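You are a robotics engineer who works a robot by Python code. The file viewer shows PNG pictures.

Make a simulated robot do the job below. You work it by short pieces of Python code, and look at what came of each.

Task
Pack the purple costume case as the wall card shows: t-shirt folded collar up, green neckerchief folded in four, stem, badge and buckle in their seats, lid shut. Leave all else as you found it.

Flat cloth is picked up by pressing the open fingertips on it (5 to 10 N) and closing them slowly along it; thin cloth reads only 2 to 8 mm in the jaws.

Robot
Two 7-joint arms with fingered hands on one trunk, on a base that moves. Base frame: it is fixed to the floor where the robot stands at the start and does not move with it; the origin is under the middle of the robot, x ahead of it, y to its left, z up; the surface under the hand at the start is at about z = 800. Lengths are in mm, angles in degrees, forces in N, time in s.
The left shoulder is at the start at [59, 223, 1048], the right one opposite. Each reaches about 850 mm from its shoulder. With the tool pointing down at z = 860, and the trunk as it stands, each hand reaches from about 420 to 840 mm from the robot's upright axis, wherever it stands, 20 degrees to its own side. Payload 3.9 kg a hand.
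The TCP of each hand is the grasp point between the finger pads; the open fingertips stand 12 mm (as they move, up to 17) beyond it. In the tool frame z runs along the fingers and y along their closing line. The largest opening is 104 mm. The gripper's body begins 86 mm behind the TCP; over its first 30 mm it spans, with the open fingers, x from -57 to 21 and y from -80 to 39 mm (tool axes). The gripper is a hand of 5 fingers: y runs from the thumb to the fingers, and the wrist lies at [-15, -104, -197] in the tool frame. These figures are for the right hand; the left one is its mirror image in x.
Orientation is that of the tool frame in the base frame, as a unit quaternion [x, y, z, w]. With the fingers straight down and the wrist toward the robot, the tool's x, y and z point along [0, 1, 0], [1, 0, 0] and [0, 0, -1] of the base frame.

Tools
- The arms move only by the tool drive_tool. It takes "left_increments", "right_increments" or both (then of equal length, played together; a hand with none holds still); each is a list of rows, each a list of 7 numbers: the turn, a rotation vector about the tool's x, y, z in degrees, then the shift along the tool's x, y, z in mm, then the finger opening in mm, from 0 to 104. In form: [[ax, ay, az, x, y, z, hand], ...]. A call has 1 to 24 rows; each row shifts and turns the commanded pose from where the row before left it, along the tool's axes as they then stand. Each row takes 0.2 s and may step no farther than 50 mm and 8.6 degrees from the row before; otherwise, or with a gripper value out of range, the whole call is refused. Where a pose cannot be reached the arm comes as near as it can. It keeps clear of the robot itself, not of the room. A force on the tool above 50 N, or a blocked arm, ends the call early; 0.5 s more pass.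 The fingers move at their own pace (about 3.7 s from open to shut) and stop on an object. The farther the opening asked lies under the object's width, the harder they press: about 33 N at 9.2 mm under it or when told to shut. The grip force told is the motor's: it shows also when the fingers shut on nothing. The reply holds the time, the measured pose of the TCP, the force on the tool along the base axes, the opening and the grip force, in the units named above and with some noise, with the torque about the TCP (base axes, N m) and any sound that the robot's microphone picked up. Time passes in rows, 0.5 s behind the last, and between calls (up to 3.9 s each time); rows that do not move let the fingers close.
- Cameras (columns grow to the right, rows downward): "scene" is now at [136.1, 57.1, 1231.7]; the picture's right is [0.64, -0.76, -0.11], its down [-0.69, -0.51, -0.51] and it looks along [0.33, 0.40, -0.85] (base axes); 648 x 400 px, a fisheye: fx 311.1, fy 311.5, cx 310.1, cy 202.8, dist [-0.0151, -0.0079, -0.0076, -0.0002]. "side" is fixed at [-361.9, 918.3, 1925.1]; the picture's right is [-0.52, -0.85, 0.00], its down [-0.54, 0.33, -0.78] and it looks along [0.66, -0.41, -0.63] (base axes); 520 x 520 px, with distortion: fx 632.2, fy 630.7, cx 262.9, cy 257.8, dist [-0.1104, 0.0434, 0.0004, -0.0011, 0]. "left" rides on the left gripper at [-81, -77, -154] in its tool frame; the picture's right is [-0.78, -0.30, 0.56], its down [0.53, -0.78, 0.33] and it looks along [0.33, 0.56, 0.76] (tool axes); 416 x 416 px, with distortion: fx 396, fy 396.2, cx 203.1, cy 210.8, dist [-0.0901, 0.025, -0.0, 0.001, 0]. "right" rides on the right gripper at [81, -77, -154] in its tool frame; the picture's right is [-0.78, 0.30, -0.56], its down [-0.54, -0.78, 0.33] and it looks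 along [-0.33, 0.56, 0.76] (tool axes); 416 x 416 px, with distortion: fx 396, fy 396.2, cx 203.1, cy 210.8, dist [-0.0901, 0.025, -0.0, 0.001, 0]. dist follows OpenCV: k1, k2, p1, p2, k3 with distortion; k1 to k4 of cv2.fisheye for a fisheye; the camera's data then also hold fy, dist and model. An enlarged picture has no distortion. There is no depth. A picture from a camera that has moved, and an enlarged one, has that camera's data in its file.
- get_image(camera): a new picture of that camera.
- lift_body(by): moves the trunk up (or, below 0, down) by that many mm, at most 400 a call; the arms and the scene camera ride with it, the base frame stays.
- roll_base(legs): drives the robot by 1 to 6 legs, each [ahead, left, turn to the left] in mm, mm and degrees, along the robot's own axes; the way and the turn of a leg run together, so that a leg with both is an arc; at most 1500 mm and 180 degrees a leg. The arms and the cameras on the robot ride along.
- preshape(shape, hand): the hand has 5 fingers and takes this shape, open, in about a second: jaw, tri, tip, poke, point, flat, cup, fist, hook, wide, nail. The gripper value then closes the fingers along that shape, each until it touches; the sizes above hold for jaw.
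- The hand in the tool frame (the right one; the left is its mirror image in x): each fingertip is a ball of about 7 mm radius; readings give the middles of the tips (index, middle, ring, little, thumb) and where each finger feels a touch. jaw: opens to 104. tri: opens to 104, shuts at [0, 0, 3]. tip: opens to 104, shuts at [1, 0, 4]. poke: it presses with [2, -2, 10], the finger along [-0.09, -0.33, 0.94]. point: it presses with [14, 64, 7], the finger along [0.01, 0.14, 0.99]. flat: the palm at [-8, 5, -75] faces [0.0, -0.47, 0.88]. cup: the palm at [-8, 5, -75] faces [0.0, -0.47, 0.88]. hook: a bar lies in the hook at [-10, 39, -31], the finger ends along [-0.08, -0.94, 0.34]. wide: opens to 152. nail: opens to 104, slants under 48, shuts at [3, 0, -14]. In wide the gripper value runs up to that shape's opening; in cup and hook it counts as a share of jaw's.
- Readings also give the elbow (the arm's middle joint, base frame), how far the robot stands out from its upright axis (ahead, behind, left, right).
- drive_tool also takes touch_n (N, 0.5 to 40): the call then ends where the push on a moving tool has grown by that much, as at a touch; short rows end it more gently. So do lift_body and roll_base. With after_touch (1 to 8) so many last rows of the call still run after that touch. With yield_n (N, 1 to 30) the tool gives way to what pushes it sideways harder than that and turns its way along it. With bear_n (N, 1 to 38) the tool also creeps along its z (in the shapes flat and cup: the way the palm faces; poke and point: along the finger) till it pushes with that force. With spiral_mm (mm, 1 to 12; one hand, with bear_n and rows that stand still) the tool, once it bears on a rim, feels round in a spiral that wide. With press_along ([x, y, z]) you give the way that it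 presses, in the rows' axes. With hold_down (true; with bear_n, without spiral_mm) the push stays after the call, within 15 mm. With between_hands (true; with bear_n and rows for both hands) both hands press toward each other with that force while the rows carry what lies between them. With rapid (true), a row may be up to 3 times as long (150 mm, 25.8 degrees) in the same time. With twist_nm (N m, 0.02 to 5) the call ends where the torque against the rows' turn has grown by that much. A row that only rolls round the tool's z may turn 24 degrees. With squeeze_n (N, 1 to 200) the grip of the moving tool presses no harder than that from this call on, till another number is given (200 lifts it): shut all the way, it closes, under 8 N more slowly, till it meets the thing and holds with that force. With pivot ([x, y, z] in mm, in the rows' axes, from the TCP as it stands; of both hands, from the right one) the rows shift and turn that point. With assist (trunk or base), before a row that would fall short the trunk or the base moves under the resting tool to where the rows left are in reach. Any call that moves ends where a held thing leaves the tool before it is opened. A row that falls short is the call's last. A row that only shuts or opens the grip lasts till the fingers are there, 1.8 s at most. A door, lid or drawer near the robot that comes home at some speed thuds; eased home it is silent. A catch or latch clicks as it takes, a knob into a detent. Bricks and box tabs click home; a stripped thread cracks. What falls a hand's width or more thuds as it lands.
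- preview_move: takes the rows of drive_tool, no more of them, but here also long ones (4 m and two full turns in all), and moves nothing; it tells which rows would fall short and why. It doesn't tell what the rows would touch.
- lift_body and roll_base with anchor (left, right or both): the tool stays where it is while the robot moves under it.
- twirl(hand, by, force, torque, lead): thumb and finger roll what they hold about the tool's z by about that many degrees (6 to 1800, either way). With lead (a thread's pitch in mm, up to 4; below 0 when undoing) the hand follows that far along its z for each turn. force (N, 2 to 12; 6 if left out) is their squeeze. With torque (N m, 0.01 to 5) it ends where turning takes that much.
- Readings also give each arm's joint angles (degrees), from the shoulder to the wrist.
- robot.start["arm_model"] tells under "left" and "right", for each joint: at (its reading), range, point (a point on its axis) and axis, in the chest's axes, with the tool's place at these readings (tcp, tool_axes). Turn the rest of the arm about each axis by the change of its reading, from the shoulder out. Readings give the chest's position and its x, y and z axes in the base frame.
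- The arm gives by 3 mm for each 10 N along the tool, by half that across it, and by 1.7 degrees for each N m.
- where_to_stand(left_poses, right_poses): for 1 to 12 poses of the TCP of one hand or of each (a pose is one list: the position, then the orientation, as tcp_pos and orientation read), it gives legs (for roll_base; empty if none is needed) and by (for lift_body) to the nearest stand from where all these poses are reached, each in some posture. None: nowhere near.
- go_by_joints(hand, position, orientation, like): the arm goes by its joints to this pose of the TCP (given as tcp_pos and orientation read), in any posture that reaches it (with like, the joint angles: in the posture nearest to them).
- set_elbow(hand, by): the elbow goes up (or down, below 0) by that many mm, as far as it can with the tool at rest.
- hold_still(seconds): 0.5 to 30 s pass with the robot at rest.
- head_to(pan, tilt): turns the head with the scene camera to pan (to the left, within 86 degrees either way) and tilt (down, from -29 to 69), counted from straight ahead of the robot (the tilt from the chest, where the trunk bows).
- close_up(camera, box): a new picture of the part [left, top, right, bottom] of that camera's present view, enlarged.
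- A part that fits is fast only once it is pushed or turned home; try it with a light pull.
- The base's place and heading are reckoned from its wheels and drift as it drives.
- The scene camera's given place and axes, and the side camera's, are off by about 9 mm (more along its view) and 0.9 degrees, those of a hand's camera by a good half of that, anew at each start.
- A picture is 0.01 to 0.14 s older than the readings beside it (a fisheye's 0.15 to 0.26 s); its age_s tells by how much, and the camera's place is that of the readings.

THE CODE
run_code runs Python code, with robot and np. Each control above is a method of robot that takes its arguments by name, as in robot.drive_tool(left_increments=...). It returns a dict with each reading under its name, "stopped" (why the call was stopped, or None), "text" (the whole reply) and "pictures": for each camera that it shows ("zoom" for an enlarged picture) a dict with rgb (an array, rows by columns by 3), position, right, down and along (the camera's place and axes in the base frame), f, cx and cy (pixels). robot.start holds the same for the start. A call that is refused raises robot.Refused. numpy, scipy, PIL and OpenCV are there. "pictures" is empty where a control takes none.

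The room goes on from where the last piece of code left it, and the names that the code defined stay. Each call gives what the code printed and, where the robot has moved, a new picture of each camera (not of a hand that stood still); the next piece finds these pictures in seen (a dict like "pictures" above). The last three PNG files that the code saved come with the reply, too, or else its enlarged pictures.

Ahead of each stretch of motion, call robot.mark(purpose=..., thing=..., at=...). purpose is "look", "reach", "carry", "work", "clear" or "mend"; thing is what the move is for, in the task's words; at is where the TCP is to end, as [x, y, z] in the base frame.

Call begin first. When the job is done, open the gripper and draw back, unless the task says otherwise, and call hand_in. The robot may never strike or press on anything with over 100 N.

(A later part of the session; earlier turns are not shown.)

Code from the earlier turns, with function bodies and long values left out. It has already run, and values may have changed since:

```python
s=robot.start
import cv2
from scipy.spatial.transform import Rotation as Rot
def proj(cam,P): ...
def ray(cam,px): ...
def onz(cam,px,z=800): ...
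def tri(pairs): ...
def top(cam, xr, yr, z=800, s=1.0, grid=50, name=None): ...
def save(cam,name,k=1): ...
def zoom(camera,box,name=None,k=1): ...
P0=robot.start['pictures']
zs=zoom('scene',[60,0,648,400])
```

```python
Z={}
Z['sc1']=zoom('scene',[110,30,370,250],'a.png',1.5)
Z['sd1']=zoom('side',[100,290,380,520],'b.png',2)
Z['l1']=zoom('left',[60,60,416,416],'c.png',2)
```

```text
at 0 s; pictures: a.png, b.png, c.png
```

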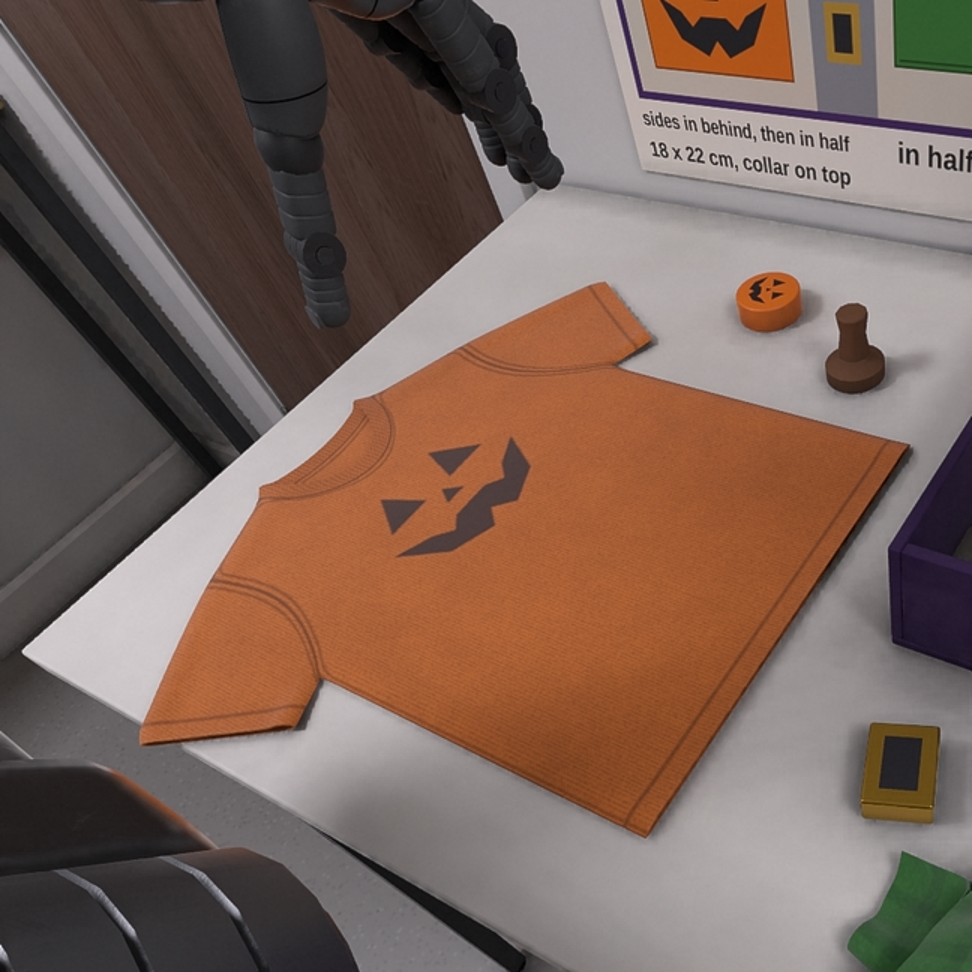

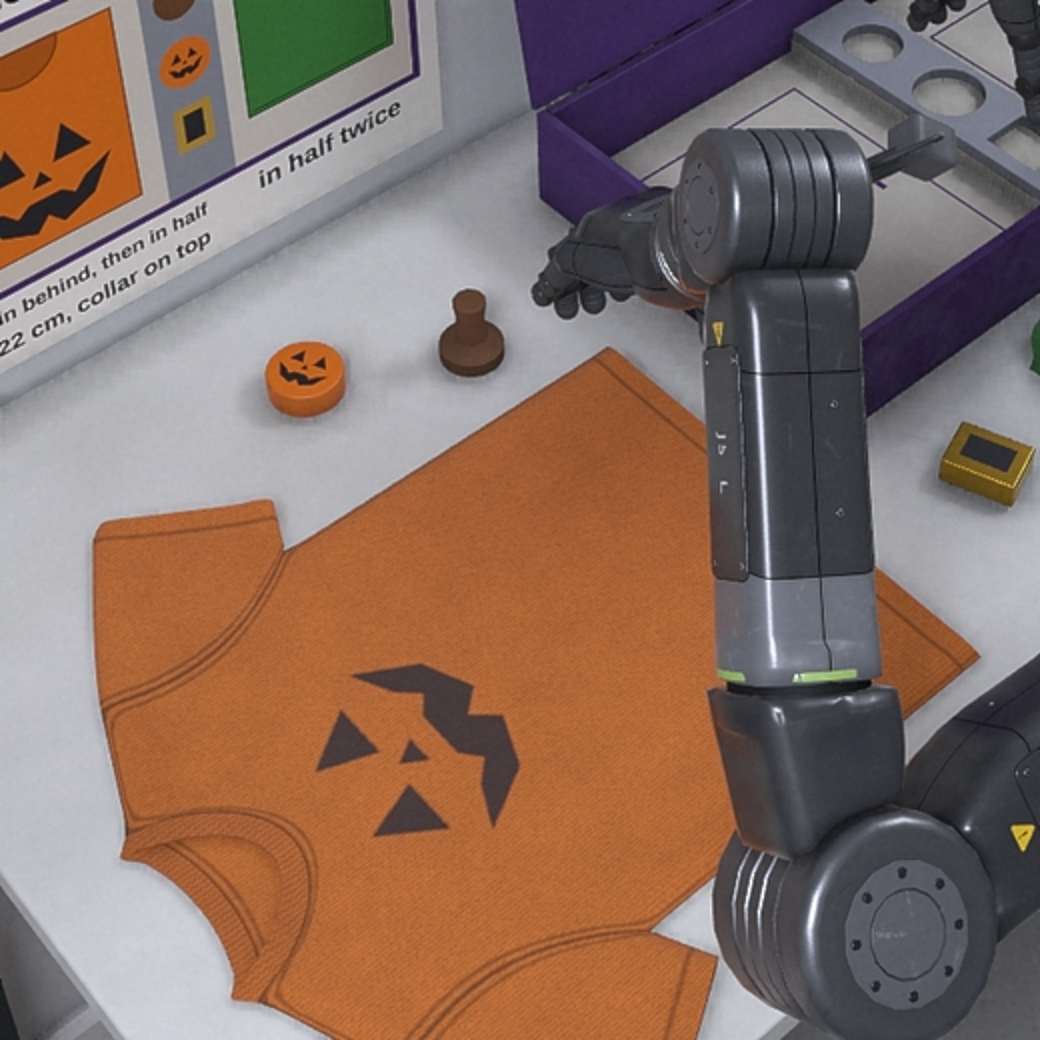

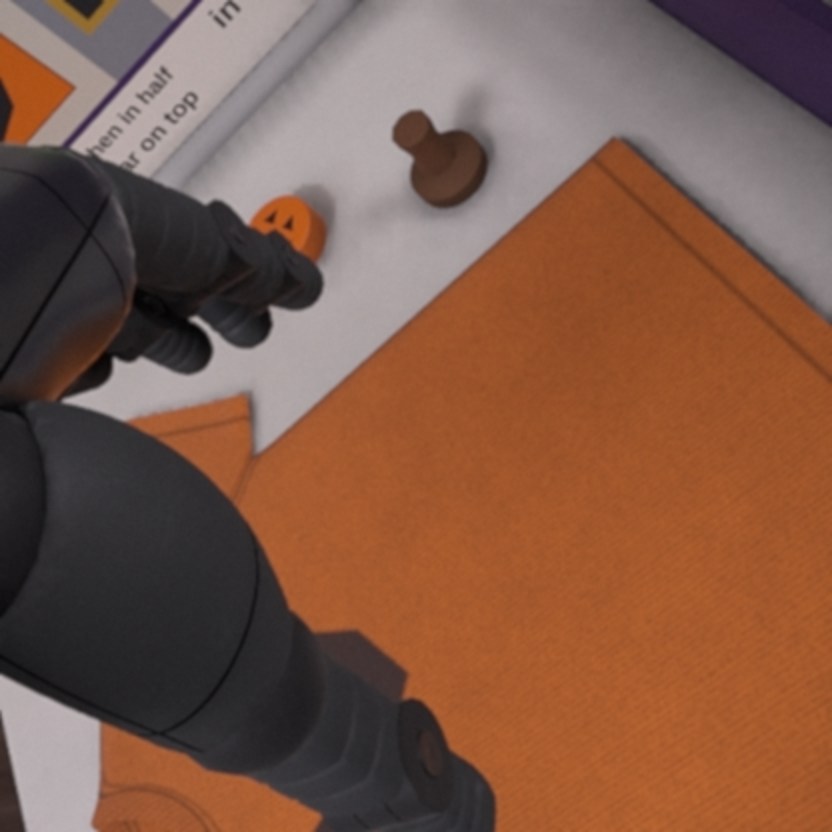

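```python
Z['sc2']=zoom('scene',[340,30,648,300],'a.png',1.5)
Z['sd2']=zoom('side',[230,160,480,400],'b.png',2)
Z['r1']=zoom('right',[0,60,416,416],'c.png',2)
```

```text
at 0 s; pictures: a.png, b.png, c.png
```

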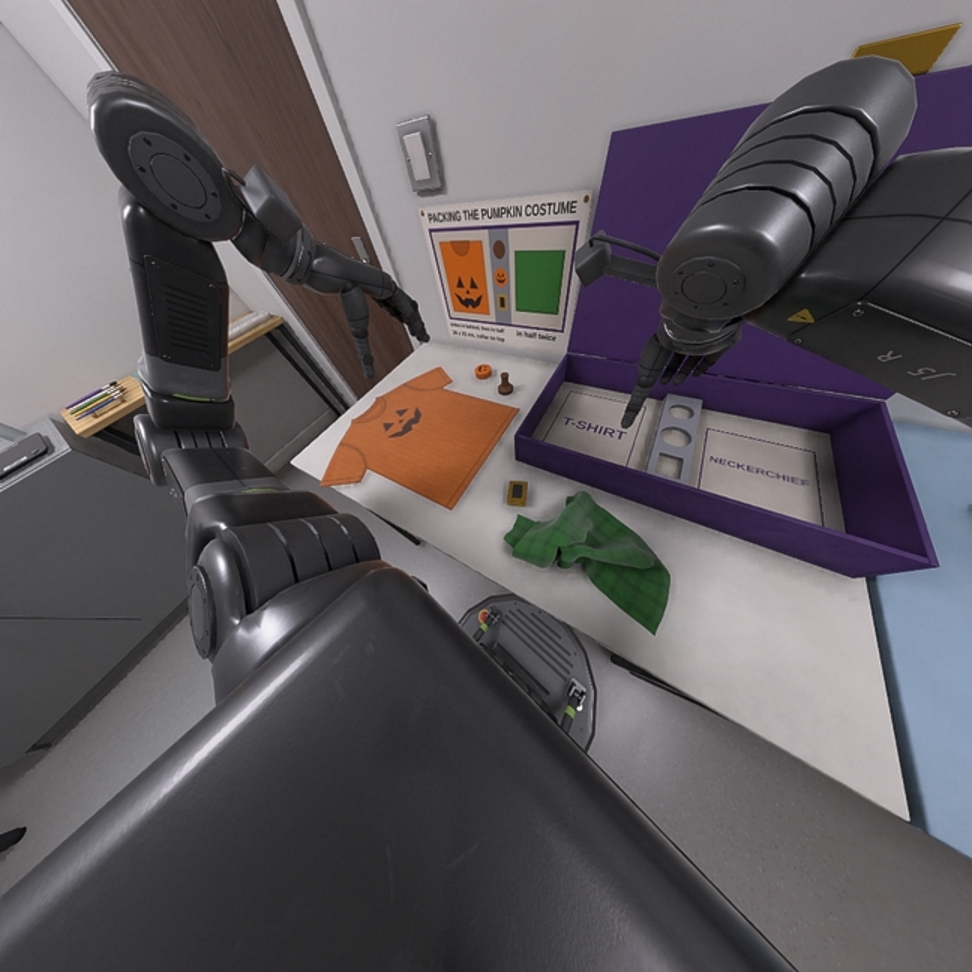

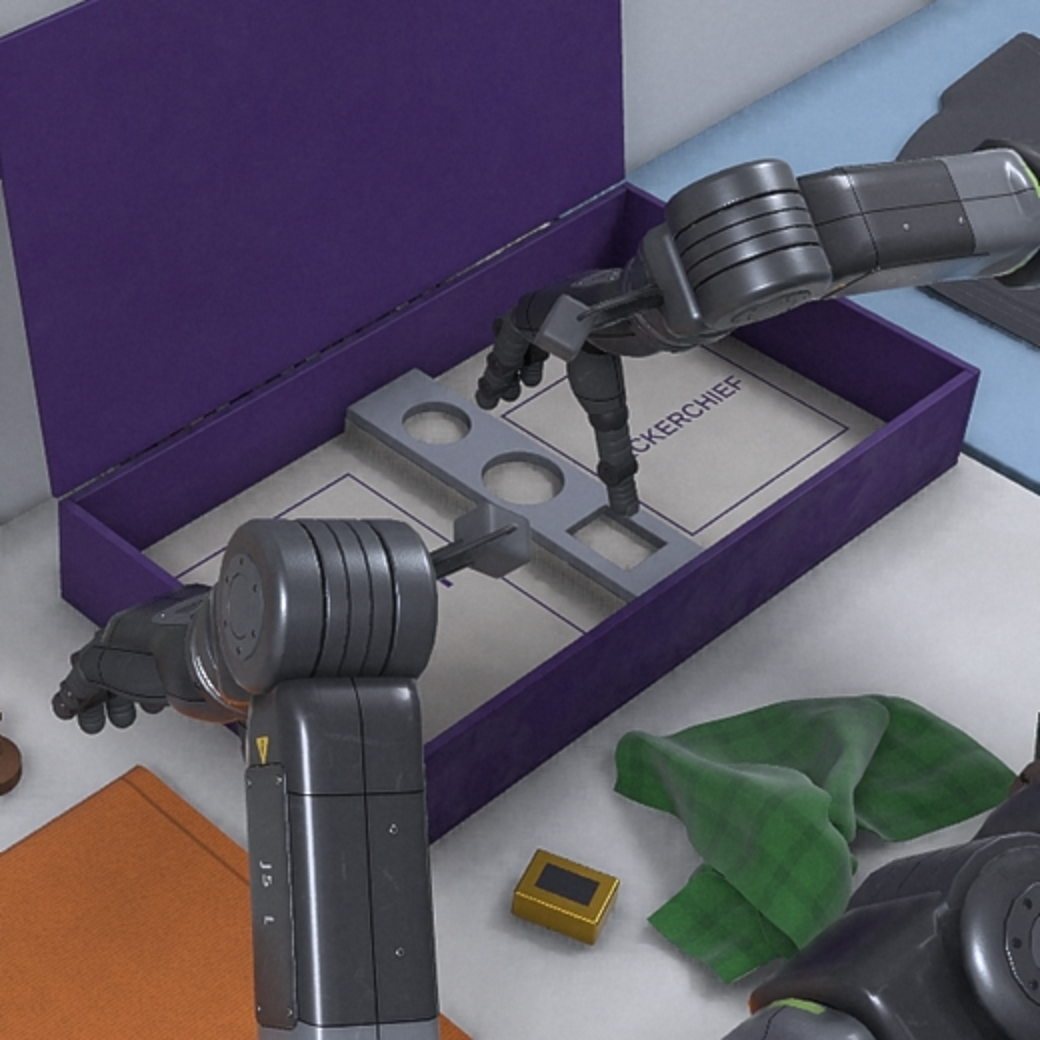

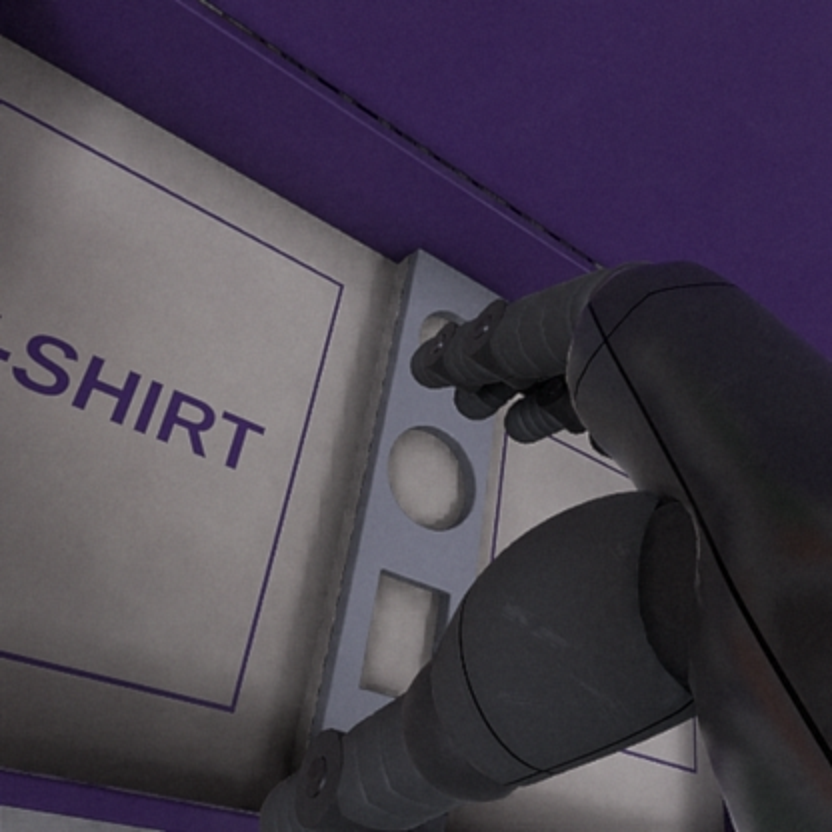

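```python
Z['sc2']=zoom('scene',[340,30,550,240],'a.png',1.5)
Z['sc3']=zoom('scene',[490,110,640,280],'b.png',1.5)
Z['sd3']=zoom('side',[220,90,400,270],'c.png',1.5)
```

```text
at 0 s; pictures: a.png, b.png, c.png
```

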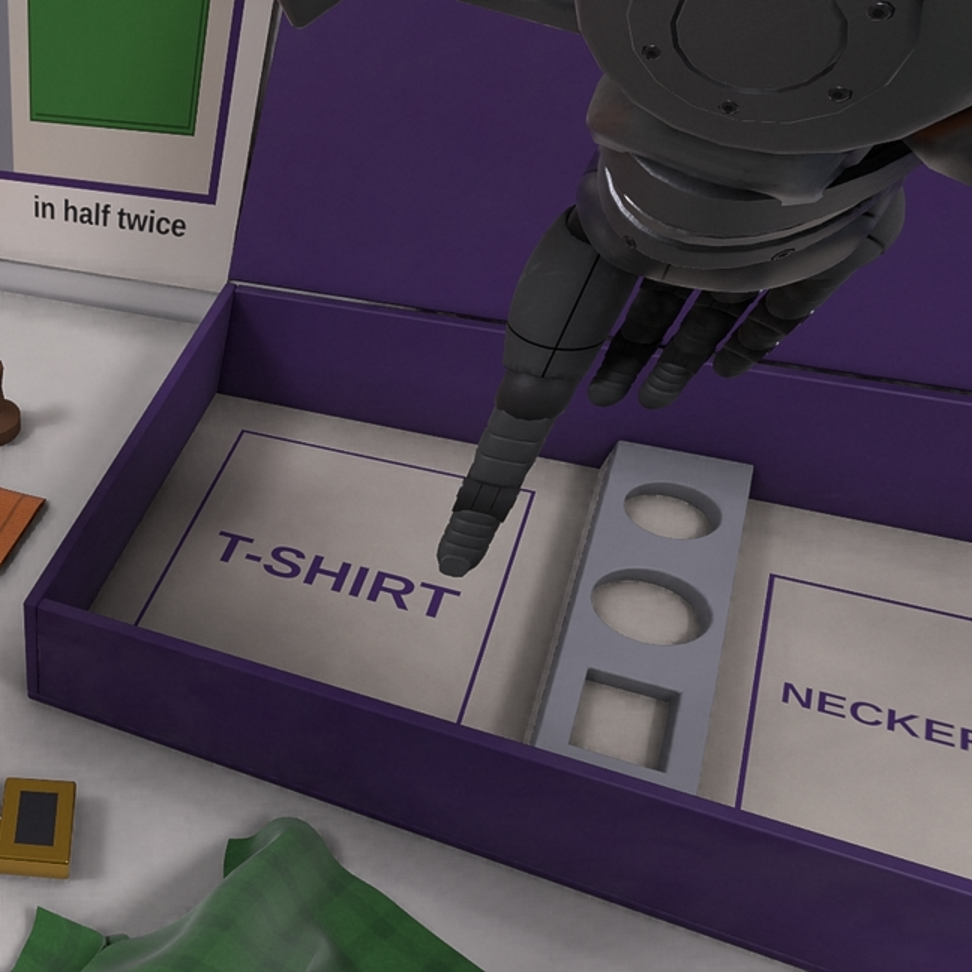

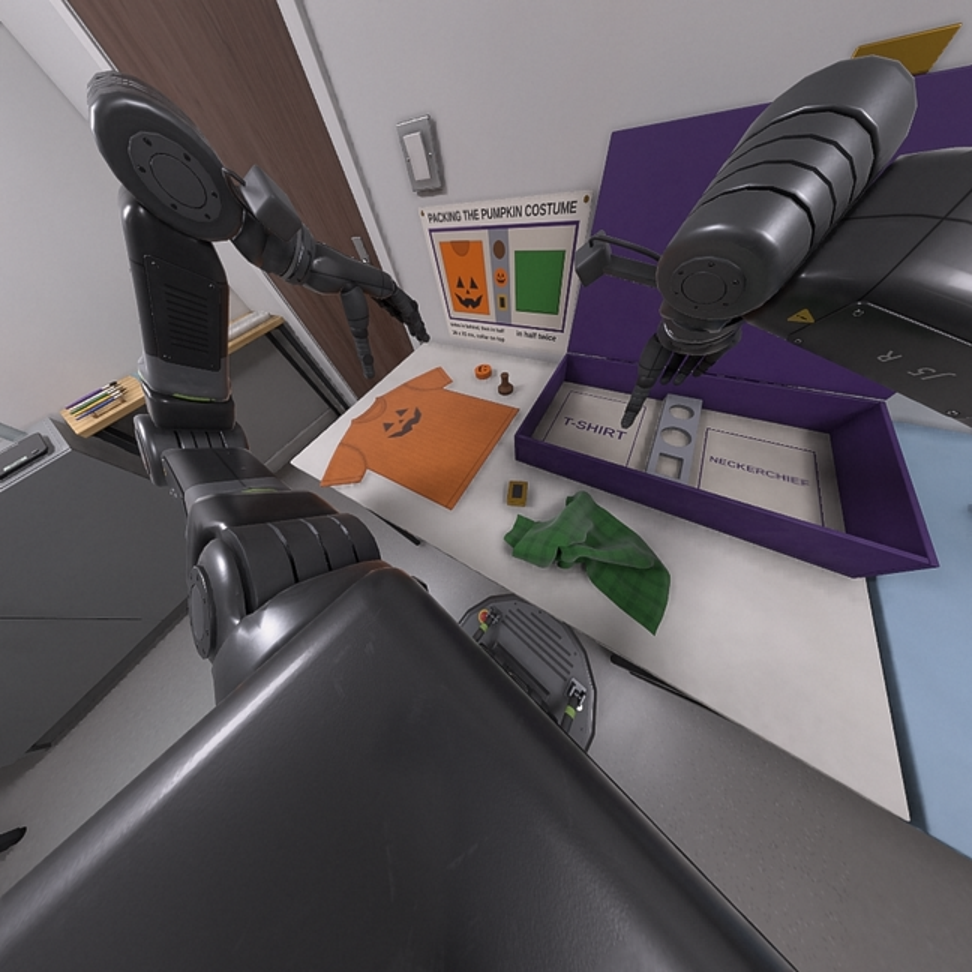

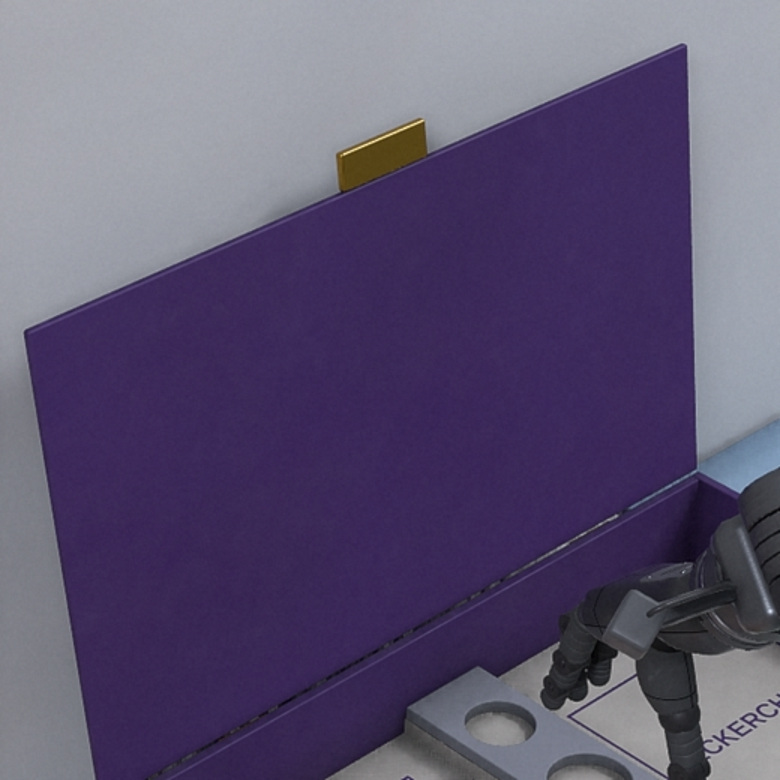

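```python
from scipy.optimize import least_squares
obs=[]
def add(zn,parent,k,d):
    for n,p in d.items(): obs.append((Z[zn],parent,n,(np.array(p,float)+.5)/k-.5))
add('sc1','scene',1.5,dict(hem_far=(909,445),hem_near=(647,837),pit_far=(617,366),pit_near=(322,677),sl_far_in=(653,337),sl_far_out=(604,282),sl_near_in=(296,727),col_far=(356,401),col_near=(259,487),eyeF=(428,454),eyeN=(380,499),mouthF=(512,436),mouthN=(396,556),card_sBR=(794,82),stem_top=(852,311),badge_top=(768,288),bk1=(883,735),bk2=(922,737),bk3=(919,792),bk4=(877,790),Lthumb=(328,308),Lindex=(545,172)))
add('sd1','side',2,dict(hem_far=(609,347),hem_near=(979,657),pit_far=(285,551),pit_near=(652,930),sl_far_in=(273,500),sl_far_out=(100,523),sl_near_in=(717,957),col_far=(121,857),col_near=(232,998),eyeF=(315,772),eyeN=(372,837),mouthF=(351,676),mouthN=(493,828),card_sBR=(142,195),stem_top=(468,299),badge_top=(305,365),card_gBL=(249,118),card_gBR=(392,42)))
add('l1','left',2,dict(hem_far=(617,137),pit_far=(254,457),sl_far_in=(248,394),stem_top=(412,130),card_sBR=(74,88),col_far=(92,824),Lindex=(296,281)))
add('sc2','scene',1.5,dict(TSfr=(534,491),NKfl=(770,575),ins_fl=(619,441),ins_fr=(753,465),bs_fl=(587,668),bs_nl=(568,743),bs_nr=(668,773),rim_bl=(232,284),card_gBL=(30,121),card_gBR=(194,135),Rthumb=(461,549),Rindex=(608,388)))
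add('sd2','side',2,dict(TSfr=(350,475),NKfl=(502,414),NKnr=(847,428),ins_fl=(346,409),ins_fr=(416,368),bs_fl=(566,531),bs_nl=(626,571),bs_nr=(668,545),rim_bl=(59,499),bk1=(549,864),bk2=(534,888),bk3=(587,906),bk4=(600,880),Rthumb=(623,500),Rindex=(488,398),Lindex=(65,707)))
add('r1','right',2,dict(TSfr=(342,287),NKnr=(695,770),ins_fl=(419,248),bs_fl=(381,569),bs_nl=(360,688),Rindex=(433,365)))
# fix buckle correspondences
obs=[o for o in obs if not(o[1]=='side' and o[2].startswith('bk'))]
add('sd2','side',2,dict(bk2=(549,864),bk1=(534,888),bk4=(587,906),bk3=(600,880)))
def tipw(r,h,i):
    return np.array(r[h+'_tcp_pos'])+Rot.from_quat(r[h+'_orientation']).apply(r[h+'_fingertips'][i])
known=dict(Lthumb=tipw(s,'left',4),Lindex=tipw(s,'left',0),Rthumb=tipw(s,'right',4),Rindex=tipw(s,'right',0))
def corr(cam,c,frame=None):
    # c: 6 numbers in the parent's camera axes (rot deg, shift mm)
    B=np.stack([cam['right'],cam['down'],cam['along']],1) if frame is None else frame
    R=Rot.from_rotvec(B@np.radians(c[:3]));o=dict(cam)
    for a in('right','down','along'):o[a]=R.apply(cam[a])
    o['position']=cam['position']+B@c[3:]
    return o
for k in Z: print(k,Z[k]['along'],Z[k]['f'])
cams=['scene','side','left','right'];names=sorted({o[2] for o in obs})
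X0=[]
for n in names:
    prs=[(o[0],o[3]) for o in obs if o[2]==n]
    X0.append(known[n] if n in known else tri(prs)[0])
flat=['hem_far','hem_near','pit_far','pit_near','col_far','col_near','eyeF','eyeN','mouthF','mouthN']
def res(x):
    C={c:x[6*i:6*i+6] for i,c in enumerate(cams)};X=dict(zip(names,x[24:].reshape(-1,3)))
    r=[]
    for cam,par,n,p in obs:
        r+=list((proj(corr(cam,C[par]),X[n])-p)/(2.5 if n in known else 0.8))
    for c in cams:
        k=1 if c in('scene','side') else .55
        r+=list(C[c][:3]/(0.6*k))+list(C[c][3:]/(np.array([5,5,8])*k))
    for n in known:r+=list((X[n]-known[n])/1.2)
    zm=np.mean([X[n][2] for n in flat])
    r+=[(X[n][2]-zm)/1.0 for n in flat]+[(zm-804)/4]
    return np.array(r)
sol=least_squares(res,np.r_[np.zeros(24),np.ravel(X0)],loss='soft_l1')
CAL={c:sol.x[6*i:6*i+6] for i,c in enumerate(cams)};PT=dict(zip(names,sol.x[24:].reshape(-1,3)))
np.set_printoptions(precision=1,suppress=True,linewidth=160)
for c in cams:print(c,np.round(CAL[c],2).tolist())
for n in names:print(n,PT[n],[np.round(proj(corr(o[0],CAL[o[1]]),PT[n])-o[3],1).tolist() for o in obs if o[2]==n])
```

```text
sc1 [ 0.3309  0.4001 -0.8546] 583.9
sd1 [ 0.6605 -0.4058 -0.6317] 1146.9
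l1 [ 0.5544  0.3348 -0.762 ] 444.1
sc2 [ 0.3309  0.4001 -0.8546] 585.1
sd2 [ 0.6605 -0.4058 -0.6317] 1292.5
r1 [ 0.5561 -0.3337 -0.7612] 378.3
sc3 [ 0.3309  0.4001 -0.8546] 151.1
sd3 [ 0.6605 -0.4058 -0.6317] 1798.3
scene [0.78, -0.87, 1.26, -0.32, -9.77, 18.22]
side [0.29, 0.0, 0.09, 5.03, -1.93, 5.8]
left [-0.1, -0.02, -0.4, -2.02, 1.97, 4.18]
right [-0.09, 0.16, -0.09, 1.8, -0.17, 0.35]
Lindex [ 395.   440.7 1033.9] [[1.7, 0.1], [-0.2, 2.0], [41.1, -1.4]]
Lthumb [ 276.7  446.9 1035.3] [[0.6, -0.9]]
NKfl [688.7 -28.6 815. ] [[0.2, -0.3], [-0.0, 1.2]]
NKnr [ 556.1 -222.3  813.1] [[-0.1, 0.4], [0.3, -0.1]]
Rindex [561.2  98.3 967. ] [[-25.5, -5.3], [-0.2, 1.4], [1.7, -0.4]]
Rthumb [444.1  94.6 970.4] [[1.2, 0.6], [-1.2, 1.6]]
TSfr [693.4  95.7 815.4] [[-0.4, 0.3], [-0.0, -0.8], [0.3, -0.0]]
badge_top [621.3 537.6 826. ] [[0.1, -0.1], [0.0, 0.1]]
bk1 [338.7 223.2 824.9] [[-0.1, 0.3], [-0.3, -0.4]]
bk2 [348.4 205.4 825.9] [[-0.2, 0.7], [-0.6, -1.1]]
bk3 [322.3 188.8 825. ] [[0.2, -0.5], [0.5, 0.7]]
bk4 [311.2 206.8 824.8] [[0.2, -0.7], [0.6, 0.9]]
bs_fl [554.7  27.  835.4] [[0.2, -0.2], [-0.3, 0.4], [-0.1, 0.2]]
bs_nl [504.2  18.6 836.3] [[0.0, -0.1], [0.7, 0.1], [-0.2, -0.2]]
bs_nr [513.3 -22.6 833.6] [[-0.2, 0.3], [-0.1, -0.9]]
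card_gBL [751.  506.6 928.5] [[0.0, 0.3], [0.1, -0.1]]
card_gBR [772.6 388.5 928.8] [[0.0, 0.2], [0.1, -0.1]]
card_sBR [736.6 591.4 912.5] [[-0.3, -0.2], [-0.2, -0.4], [0.7, 0.2]]
col_far [365.6 773.  805.4] [[-0.2, -0.4], [0.1, -0.3], [0.1, 0.2]]
col_near [259.4 755.5 806.1] [[0.2, -0.6], [0.3, 0.4]]
eyeF [356.5 661.2 806.3] [[0.3, -0.3], [0.1, 0.4]]
eyeN [303.9 652.9 806.9] [[0.3, 0.3], [-0.2, 0.2]]
hem_far [546.8 351.8 806.9] [[0.5, 0.3], [-0.3, 0.1], [-0.1, 0.3]]
hem_near [224.  297.  805.7] [[-0.2, 0.1], [-0.1, -0.5]]
ins_fl [735.   70.7 832.8] [[0.0, 0.1], [-0.1, -0.6], [-0.3, 0.2]]
ins_fr [743.1   6.  835.6] [[-0.0, 0.0], [0.0, -0.1]]
mouthF [404.  615.6 806.5] [[0.0, 0.8], [-0.4, -0.2]]
mouthN [274.5 594.2 806.7] [[0.2, 0.4], [-0.3, 0.0]]
pit_far [507.8 607.9 804.8] [[-1.8, -0.4], [0.1, -0.5], [0.4, -0.2]]
pit_near [179.6 551.8 805.6] [[-0.4, 0.3], [-0.2, -0.7]]
rim_bl [702.8 313.5 883.4] [[0.1, -0.1], [0.0, 0.2]]
sl_far_in [544.7 598.3 809.1] [[-0.1, 1.0], [-0.0, -0.6], [-0.4, 0.0]]
sl_far_out [584.5 696.7 807.1] [[0.1, -0.2], [0.1, 0.3]]
sl_near_in [147.3 531.7 806.9] [[0.1, -0.4], [0.3, 0.3]]
stem_top [591.8 431.3 855. ] [[-0.2, 0.6], [0.3, 0.4], [-0.8, -1.2]]
at 0 s; pictures: none, as the robot has not moved
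```

```python
TH=np.radians(10.0);RT=Rot.from_euler('z',TH)
def B(p): return RT.apply(np.asarray(p,float))      # table -> base
def T(p): return RT.inv().apply(np.asarray(p,float))  # base -> table
def fix(cam,parent):
    o=corr(cam,CAL[parent])
    for a in('position','right','down','along'):o[a]=T(o[a])
    return o            # calibrated camera in the table frame
def zm(camera,box,name=None,k=1.5):
    return fix(zoom(camera,box,name,k),camera)
def px(p,k): return (np.array(p,float)+.5)/k-.5
for n in names: print(n,T(PT[n]))
AM=s['arm_model']
def fk(h,q,full=False):
    m=AM[h];R=np.eye(3);t=np.zeros(3);pts=[]
    for i in range(7):
        p=np.array(m['point'][i]);a=np.array(m['axis'][i]);a=a/np.linalg.norm(a)
        pts.append(R@p+t)
        Ri=Rot.from_rotvec(a*np.radians(q[i]-m['at'][i])).as_matrix()
        t=R@(p-Ri@p)+t;R=R@Ri
    out=(R@np.array(m['tcp'])+t,R@np.array(m['tool_axes']).T)
    return out+(np.array(pts),) if full else out
R0=Rot.from_matrix(np.array([[0,1,0],[1,0,0],[0,0,-1.]]).T)
def ori(yaw=0,pitch=0,roll=0):
    # table frame; yaw: fingers side turned left; pitch>0: tips point away from the wrist; roll about the closing line
    return Rot.from_euler('z',yaw,degrees=True)*Rot.from_euler('y',-pitch,degrees=True)*Rot.from_euler('x',roll,degrees=True)*R0
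a=top(fix(zs,'scene'),(100,900),(-450,800),z=802,s=1.0,name='a.png')
b=top(fix(Z['sc1'],'scene'),(150,800),(100,780),z=806,s=1.5,name='b.png')
c=top(fix(Z['sd2'],'side'),(400,800),(-420,250),z=883,s=1.5,name='c.png')
```

```text
Lindex [ 465.5  365.5 1033.9]
Lthumb [ 350.1  392.1 1035.3]
NKfl [ 673.3 -147.8  815. ]
NKnr [ 509.1 -315.5  813.1]
Rindex [569.8  -0.6 967. ]
Rthumb [453.7  16.1 970.4]
TSfr [699.5 -26.2 815.4]
badge_top [705.2 421.6 826. ]
bk1 [372.3 161.  824.9]
bk2 [378.8 141.7 825.9]
bk3 [350.1 129.9 825. ]
bk4 [342.4 149.6 824.8]
bs_fl [551.  -69.7 835.4]
bs_nl [499.7 -69.3 836.3]
bs_nr [ 501.6 -111.4  833.6]
card_gBL [827.6 368.5 928.5]
card_gBR [828.3 248.4 928.8]
card_sBR [828.1 454.5 912.5]
col_far [494.3 697.7 805.4]
col_near [386.6 699.  806.1]
eyeF [465.9 589.2 806.3]
eyeN [412.6 590.2 806.9]
hem_far [599.6 251.5 806.9]
hem_near [272.2 253.6 805.7]
ins_fl [736.1 -58.  832.8]
ins_fr [ 732.8 -123.1  835.6]
mouthF [504.8 536.1 806.5]
mouthN [373.5 537.5 806.7]
pit_far [605.6 510.5 804.8]
pit_near [272.7 512.3 805.6]
rim_bl [746.6 186.7 883.4]
sl_far_in [640.3 494.6 809.1]
sl_far_out [696.6 584.7 807.1]
sl_near_in [237.4 498.1 806.9]
stem_top [657.7 322.  855. ]
at 0 s; pictures: a.png, b.png, c.png
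```

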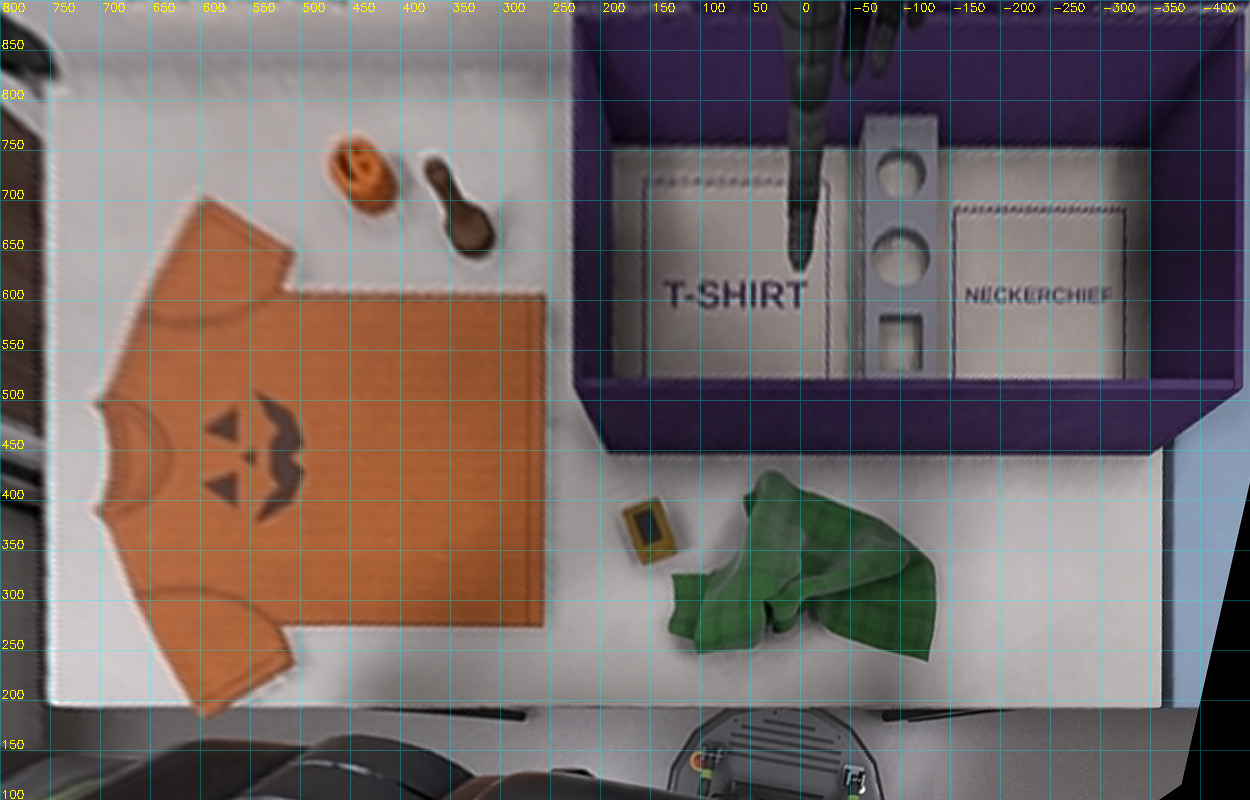

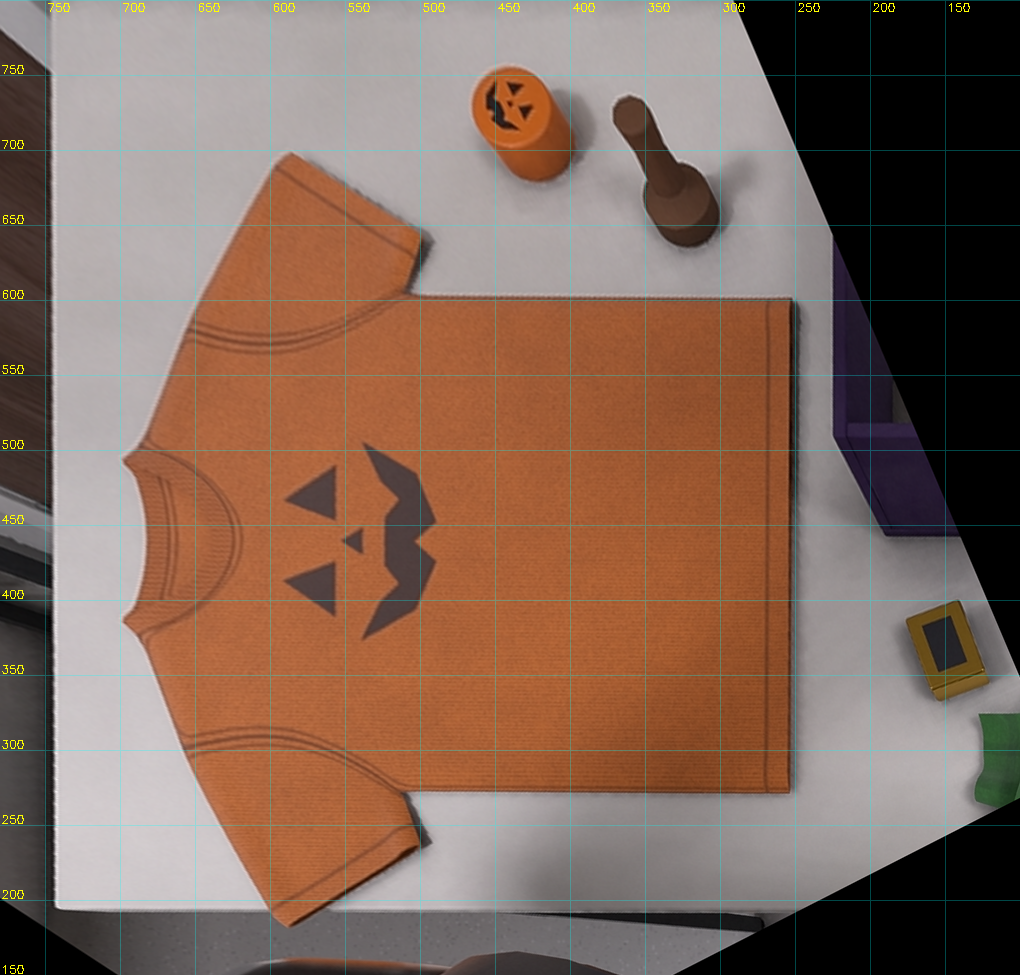

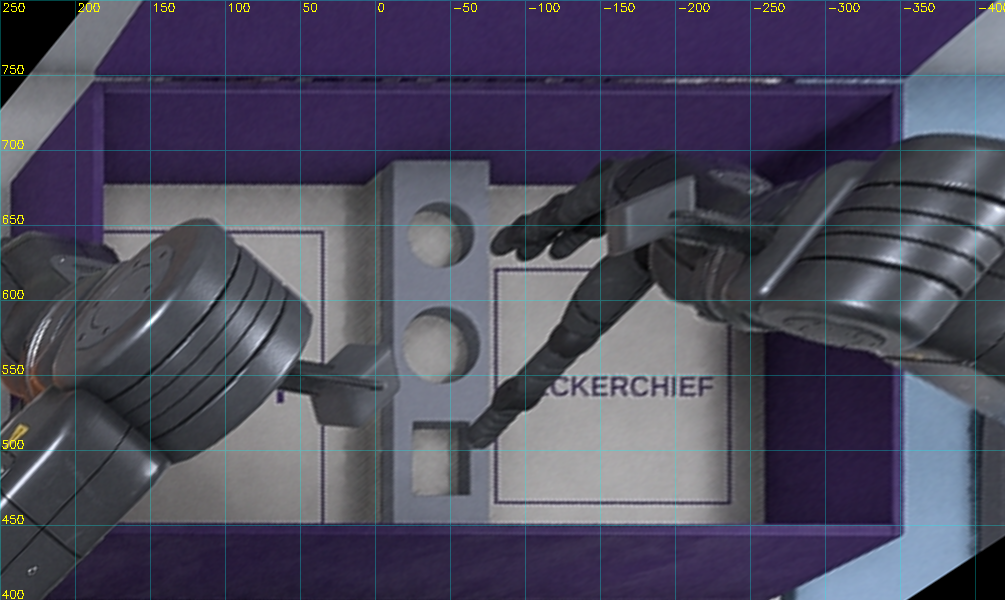

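```python
def jac_ik(h,p,R,q0,it=150,mid_w=0.05):
    m=AM[h];lo,hi=np.array(m['range']).T;q=np.array(q0,float);mid=(lo+hi)/2;hw=(hi-lo)/2
    for k in range(it):
        Rr=np.eye(3);t=np.zeros(3);ps=[];ax=[]
        for i in range(7):
            pp=np.array(m['point'][i]);a=np.array(m['axis'][i]);a=a/np.linalg.norm(a)
            ps.append(Rr@pp+t);ax.append(Rr@a)
            Ri=cv2.Rodrigues(a*np.radians(q[i]-m['at'][i]))[0]
            t=Rr@(pp-Ri@pp)+t;Rr=Rr@Ri
        tp=Rr@np.array(m['tcp'])+t;tR=Rr@np.array(m['tool_axes']).T
        e=np.r_[(p-tp)/300,Rot.from_matrix(R@tR.T).as_rotvec()]
        J=np.array([np.r_[np.cross(a,tp-pp)/300,a] for a,pp in zip(ax,ps)]).T
        Jp=J.T@np.linalg.inv(J@J.T+1e-4*np.eye(6))
        g=-((q-mid)/hw)**7
        dq=Jp@e+(np.eye(7)-Jp@J)@g*mid_w*3
        n=np.abs(dq).max()
        if n>.2:dq*=.2/n
        q=np.clip(q+np.degrees(dq),lo,hi)
    return q,np.linalg.norm(e[:3])*300,np.degrees(np.linalg.norm(e[3:])),np.min(np.minimum(q-lo,hi-q)),np.array(ps)
def chest(u,v,hd,z,bow):
    Rz=Rot.from_euler('z',hd,degrees=True)
    return np.array([u,v,0])+Rz.apply([20,0,z]),(Rz*Rot.from_euler('y',bow,degrees=True)).as_matrix()
def test(st,seq,verbose=True):
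    cp,cR=chest(*st);out=[]
    for h in('left','right'):
        q=AM[h]['at']
        for p,R in seq[h]:
            q,ep,er,mg,ps=jac_ik(h,cR.T@(np.array(p)-cp),cR.T@R.as_matrix(),q,it=60)
            out.append((h,p,q,ep,er,mg,cR@ps[3]+cp))
            if verbose:print(h,p,q.round(0),'err %.0f %.0f margin %.0f'%(ep,er,mg),'elbow',(cR@ps[3]+cp).round(0))
    return out
seq={'left':[((530,645,810),ori()),((380,645,990),ori()),((350,645,810),ori()),((490,645,990),ori()),((370,475,810),ori(70)),((370,475,1100),ori(70)),((690,130,1050),ori(-20)),((490,130,835),ori(-20))],
     'right':[((527,285,810),ori()),((380,285,990),ori()),((347,285,810),ori()),((490,285,990),ori()),((508,475,810),ori(110)),((508,475,1100),ori(110)),((690,-10,1050),ori(20)),((490,-10,835),ori(20))]}
for st in [(-90,300,0,1054,10),(-90,300,0,1220,5)]:
    print(st);test(st,seq)
```

```text
(-90, 300, 0, 1054, 10)
left (530, 645, 810) [-49. 133.  33.  88.  84. -28.  47.] err 0 0 margin 14 elbow [ 177.  751. 1154.]
left (380, 645, 990) [ -5. 112.  29. 117.  92. -62.  41.] err 0 0 margin 27 elbow [  18.  820. 1173.]
left (350, 645, 810) [-18. 104.  12. 128.  55. -46.  62.] err 0 0 margin 16 elbow [  23.  838. 1112.]
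left (490, 645, 990) [-29. 126.  43.  93.  98. -54.  33.] err 0 0 margin 21 elbow [ 107.  778. 1197.]
left (370, 475, 810) [-60. 147.  59. 114.  82. -96. 154.] err 38 7 margin 0 elbow [ 239.  684. 1135.]
left (370, 475, 1100) [ -26.  147.   65.   97.  108. -111.  125.] err 43 9 margin 0 elbow [ 143.  683. 1274.]
left (690, 130, 1050) [-59. 147.  82.  50.  89. -66.  43.] err 462 42 margin 0 elbow [ 236.  682. 1147.]
left (490, 130, 835) [-66. 147.  72.  92.  62. -62.  84.] err 307 33 margin 0 elbow [ 246.  683. 1112.]
right (527, 285, 810) [ 103.   16. -102.   84. -122.   68. -102.] err 0 0 margin 39 elbow [ 288.    3. 1060.]
right (380, 285, 990) [131.  22. -97. 111. -99.  84. -90.] err 0 0 margin 31 elbow [ 237.  -30. 1203.]
right (347, 285, 810) [ 112.   19. -110.  122. -125.   81.  -69.] err 0 0 margin 22 elbow [ 279.  -13. 1109.]
right (490, 285, 990) [ 124.   17.  -98.   88. -102.   78. -108.] err 0 0 margin 37 elbow [ 260.   -5. 1175.]
right (508, 475, 810) [  94.  -23.  -71.    2.  -70.   84. -172.] err 63 94 margin 0 elbow [ 272.  193. 1014.]
right (508, 475, 1100) [ 118.  -23.  -64.    2.  -69.   99. -172.] err 86 81 margin 0 elbow [ 261.  193. 1136.]
right (690, -10, 1050) [ 141.  -23.  -74.    2.  -80.   89. -172.] err 513 13 margin 0 elbow [ 191.  220. 1239.]
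right (490, -10, 835) [ 147.  -23.  -94.    2.  -99.   74. -172.] err 616 38 margin 0 elbow [ 165.  220. 1266.]
(-90, 300, 0, 1220, 5)
left (530, 645, 810) [-66. 145.  23.  78.  35. -11. 105.] err 100 8 margin 0 elbow [ 231.  704. 1289.]
left (380, 645, 990) [-24. 121.   6. 123.  57. -32.  72.] err 0 0 margin 21 elbow [  68.  799. 1359.]
left (350, 645, 810) [-64. 126.  13. 115.  -1. -34. 125.] err 0 0 margin 2 elbow [ 158.  784. 1270.]
left (490, 645, 990) [-39. 147.  -2.  99.  63.  -2.  92.] err 31 8 margin 0 elbow [ 173.  699. 1402.]
left (370, 475, 810) [-66. 147.  44. 108.  68. -80. 168.] err 160 21 margin 0 elbow [ 240.  687. 1297.]
left (370, 475, 1100) [ -49.  147.   62.  112.   96. -101.  144.] err 28 6 margin 0 elbow [ 204.  684. 1379.]
left (690, 130, 1050) [-66. 147.  68.  59.  83. -49.  55.] err 450 41 margin 0 elbow [ 240.  683. 1304.]
left (490, 130, 835) [-66. 147.  56.  96.  41. -53. 109.] err 396 40 margin 0 elbow [ 240.  685. 1300.]
right (527, 285, 810) [  83.   10. -111.   71. -136.   54.  -94.] err 0 0 margin 28 elbow [ 285.   34. 1139.]
right (380, 285, 990) [ 106.   20. -107.  117. -124.   79.  -76.] err 0 0 margin 27 elbow [ 278.  -21. 1272.]
right (347, 285, 810) [  85.   15. -121.  110. -150.   76.  -64.] err 0 0 margin 14 elbow [ 283.    6. 1151.]
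right (490, 285, 990) [ 103.   18. -105.   93. -121.   70.  -95.] err 0 0 margin 41 elbow [ 284.   -8. 1253.]
right (508, 475, 810) [  72.  -22.  -75.    3.  -66.   73. -172.] err 111 106 margin 0 elbow [ 252.  189. 1096.]
right (508, 475, 1100) [  99.  -23.  -70.    3.  -70.   90. -172.] err 53 88 margin 0 elbow [ 274.  193. 1235.]
right (690, -10, 1050) [ 110.  -23.  -79.    2.  -79.   80. -172.] err 470 23 margin 0 elbow [ 252.  220. 1294.]
right (490, -10, 835) [ 109.  -23. -104.    2. -104.   75. -172.] err 468 32 margin 0 elbow [ 253.  220. 1293.]
at 0 s; pictures: none, as the robot has not moved
```

```python
GOOD={'left':[40,40,40,100,30,-60,20],'right':[40,40,-40,100,-30,-60,-20]}
def test2(st,seq,q0=GOOD,verbose=True):
    cp,cR=chest(*st);worst=999;res_={}
    for h in seq:
        q=q0[h];res_[h]=[]
        for p,R in seq[h]:
            q,ep,er,mg,ps=jac_ik(h,cR.T@(np.array(p)-cp),cR.T@R.as_matrix(),q,it=60)
            worst=min(worst,mg-ep-er);res_[h].append(q)
            if verbose:print(h,p,q.round(0),'err %.0f %.0f margin %.0f'%(ep,er,mg),'elbow',(cR@ps[3]+cp).round(0))
    return worst,res_
for st in [(-90,300,0,1054,10),(-90,300,0,1200,5)]:
    print(st);test2(st,seq)
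```

```text
(-90, 300, 0, 1054, 10)
left (530, 645, 810) [ 54.  40. -22.  88.  40. -82.  15.] err 0 0 margin 33 elbow [159. 726. 878.]
left (380, 645, 990) [ 86.  74. -46. 117.  76. -91.  38.] err 0 0 margin 24 elbow [  75.  831. 1037.]
left (350, 645, 810) [ 62.  86. -59. 128.  56. -60.  50.] err 0 0 margin 16 elbow [   7.  846. 1031.]
left (490, 645, 990) [100.  60. -64.  93.  72. -84.  30.] err 0 0 margin 31 elbow [ 148.  795. 1056.]
left (370, 475, 810) [ 117.   27. -118.  113.   80.  -99.  153.] err 0 0 margin 16 elbow [ 258.  653. 1128.]
left (370, 475, 1100) [ 156.   23. -118.   96.  110. -109.  124.] err 0 0 margin 6 elbow [ 149.  632. 1299.]
left (690, 130, 1050) [117. -18. -99.  14.  98. -69.  21.] err 124 8 margin 5 elbow [ 251.  374. 1128.]
left (490, 130, 835) [101.  -7. -95.  67.  61. -65.  62.] err 0 0 margin 16 elbow [ 291.  463. 1053.]
right (527, 285, 810) [ 62.   1. -39.  84.  10. -95.  38.] err 0 0 margin 20 elbow [235.  85. 857.]
right (380, 285, 990) [126.  22. -91. 111.  78. -89.  89.] err 0 0 margin 26 elbow [ 249.  -32. 1180.]
right (347, 285, 810) [ 106.   21. -104.  122.   52.  -86.  107.] err 0 0 margin 22 elbow [ 280.  -23. 1077.]
right (490, 285, 990) [121.  18. -93.  88.  75. -81.  72.] err 0 0 margin 34 elbow [ 266.   -7. 1160.]
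right (508, 475, 810) [ 95. -23. -75.   3. 110. -82. -85.] err 45 3 margin 0 elbow [ 272.  194. 1017.]
right (508, 475, 1100) [ 121.  -23.  -67.    3.  115. -100.  -70.] err 75 3 margin 0 elbow [ 255.  193. 1153.]
right (690, -10, 1050) [117.  12. -82.   3.  98. -76. -32.] err 48 3 margin 1 elbow [ 273.   -6. 1139.]
right (490, -10, 835) [ 113.  -23. -103.    2.   77. -105. -125.] err 288 138 margin 0 elbow [ 254.  220. 1118.]
(-90, 300, 0, 1200, 5)
left (530, 645, 810) [ 34.  25.  -7.  78.  26. -68.   1.] err 0 0 margin 47 elbow [129. 658. 946.]
left (380, 645, 990) [ 28.  65. -12. 123.  55. -83.  35.] err 0 0 margin 21 elbow [  41.  815. 1073.]
left (350, 645, 810) [  2.  59. -15. 117.  33. -58.  37.] err 0 0 margin 27 elbow [ -22.  800. 1026.]
left (490, 645, 990) [ 54.  55. -35.  99.  52. -79.  28.] err 0 0 margin 36 elbow [ 129.  782. 1081.]
left (370, 475, 810) [  60.   29.  -82.  103.   34. -115.  137.] err 6 2 margin 0 elbow [ 210.  664. 1028.]
left (370, 475, 1100) [ 136.   25. -121.  111.  100.  -99.  142.] err 0 0 margin 16 elbow [ 202.  645. 1391.]
left (690, 130, 1050) [  97.  -18. -100.   13.   91.  -57.   21.] err 120 7 margin 5 elbow [ 262.  374. 1201.]
left (490, 130, 835) [ 76.  -9. -94.  57.  42. -58.  61.] err 0 0 margin 14 elbow [ 271.  449. 1093.]
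right (527, 285, 810) [ 44.   0. -40.  73.   1. -75.  40.] err 0 0 margin 23 elbow [187.  88. 951.]
right (380, 285, 990) [  80.   21.  -76.  117.   43. -103.   84.] err 0 0 margin 12 elbow [ 271.  -25. 1116.]
right (347, 285, 810) [ 63.  22. -93. 112.  20. -89.  93.] err 0 0 margin 26 elbow [ 232.  -32. 1032.]
right (490, 285, 990) [ 91.  19. -87.  94.  51. -82.  76.] err 0 0 margin 33 elbow [ 284.  -15. 1177.]
right (508, 475, 810) [ 73. -18. -77.  13. 104. -70. -87.] err 69 3 margin 5 elbow [ 246.  220. 1100.]
right (508, 475, 1100) [103. -23. -69.   6. 109. -90. -76.] err 41 2 margin 0 elbow [ 272.  193. 1234.]
right (690, -10, 1050) [ 98.  18. -79.  14.  96. -63. -28.] err 17 1 margin 12 elbow [ 291.   20. 1223.]
right (490, -10, 835) [ 70.  59. -85.  89.  66. -38.  18.] err 0 0 margin 55 elbow [ 140. -195. 1120.]
at 0 s; pictures: none, as the robot has not moved
```

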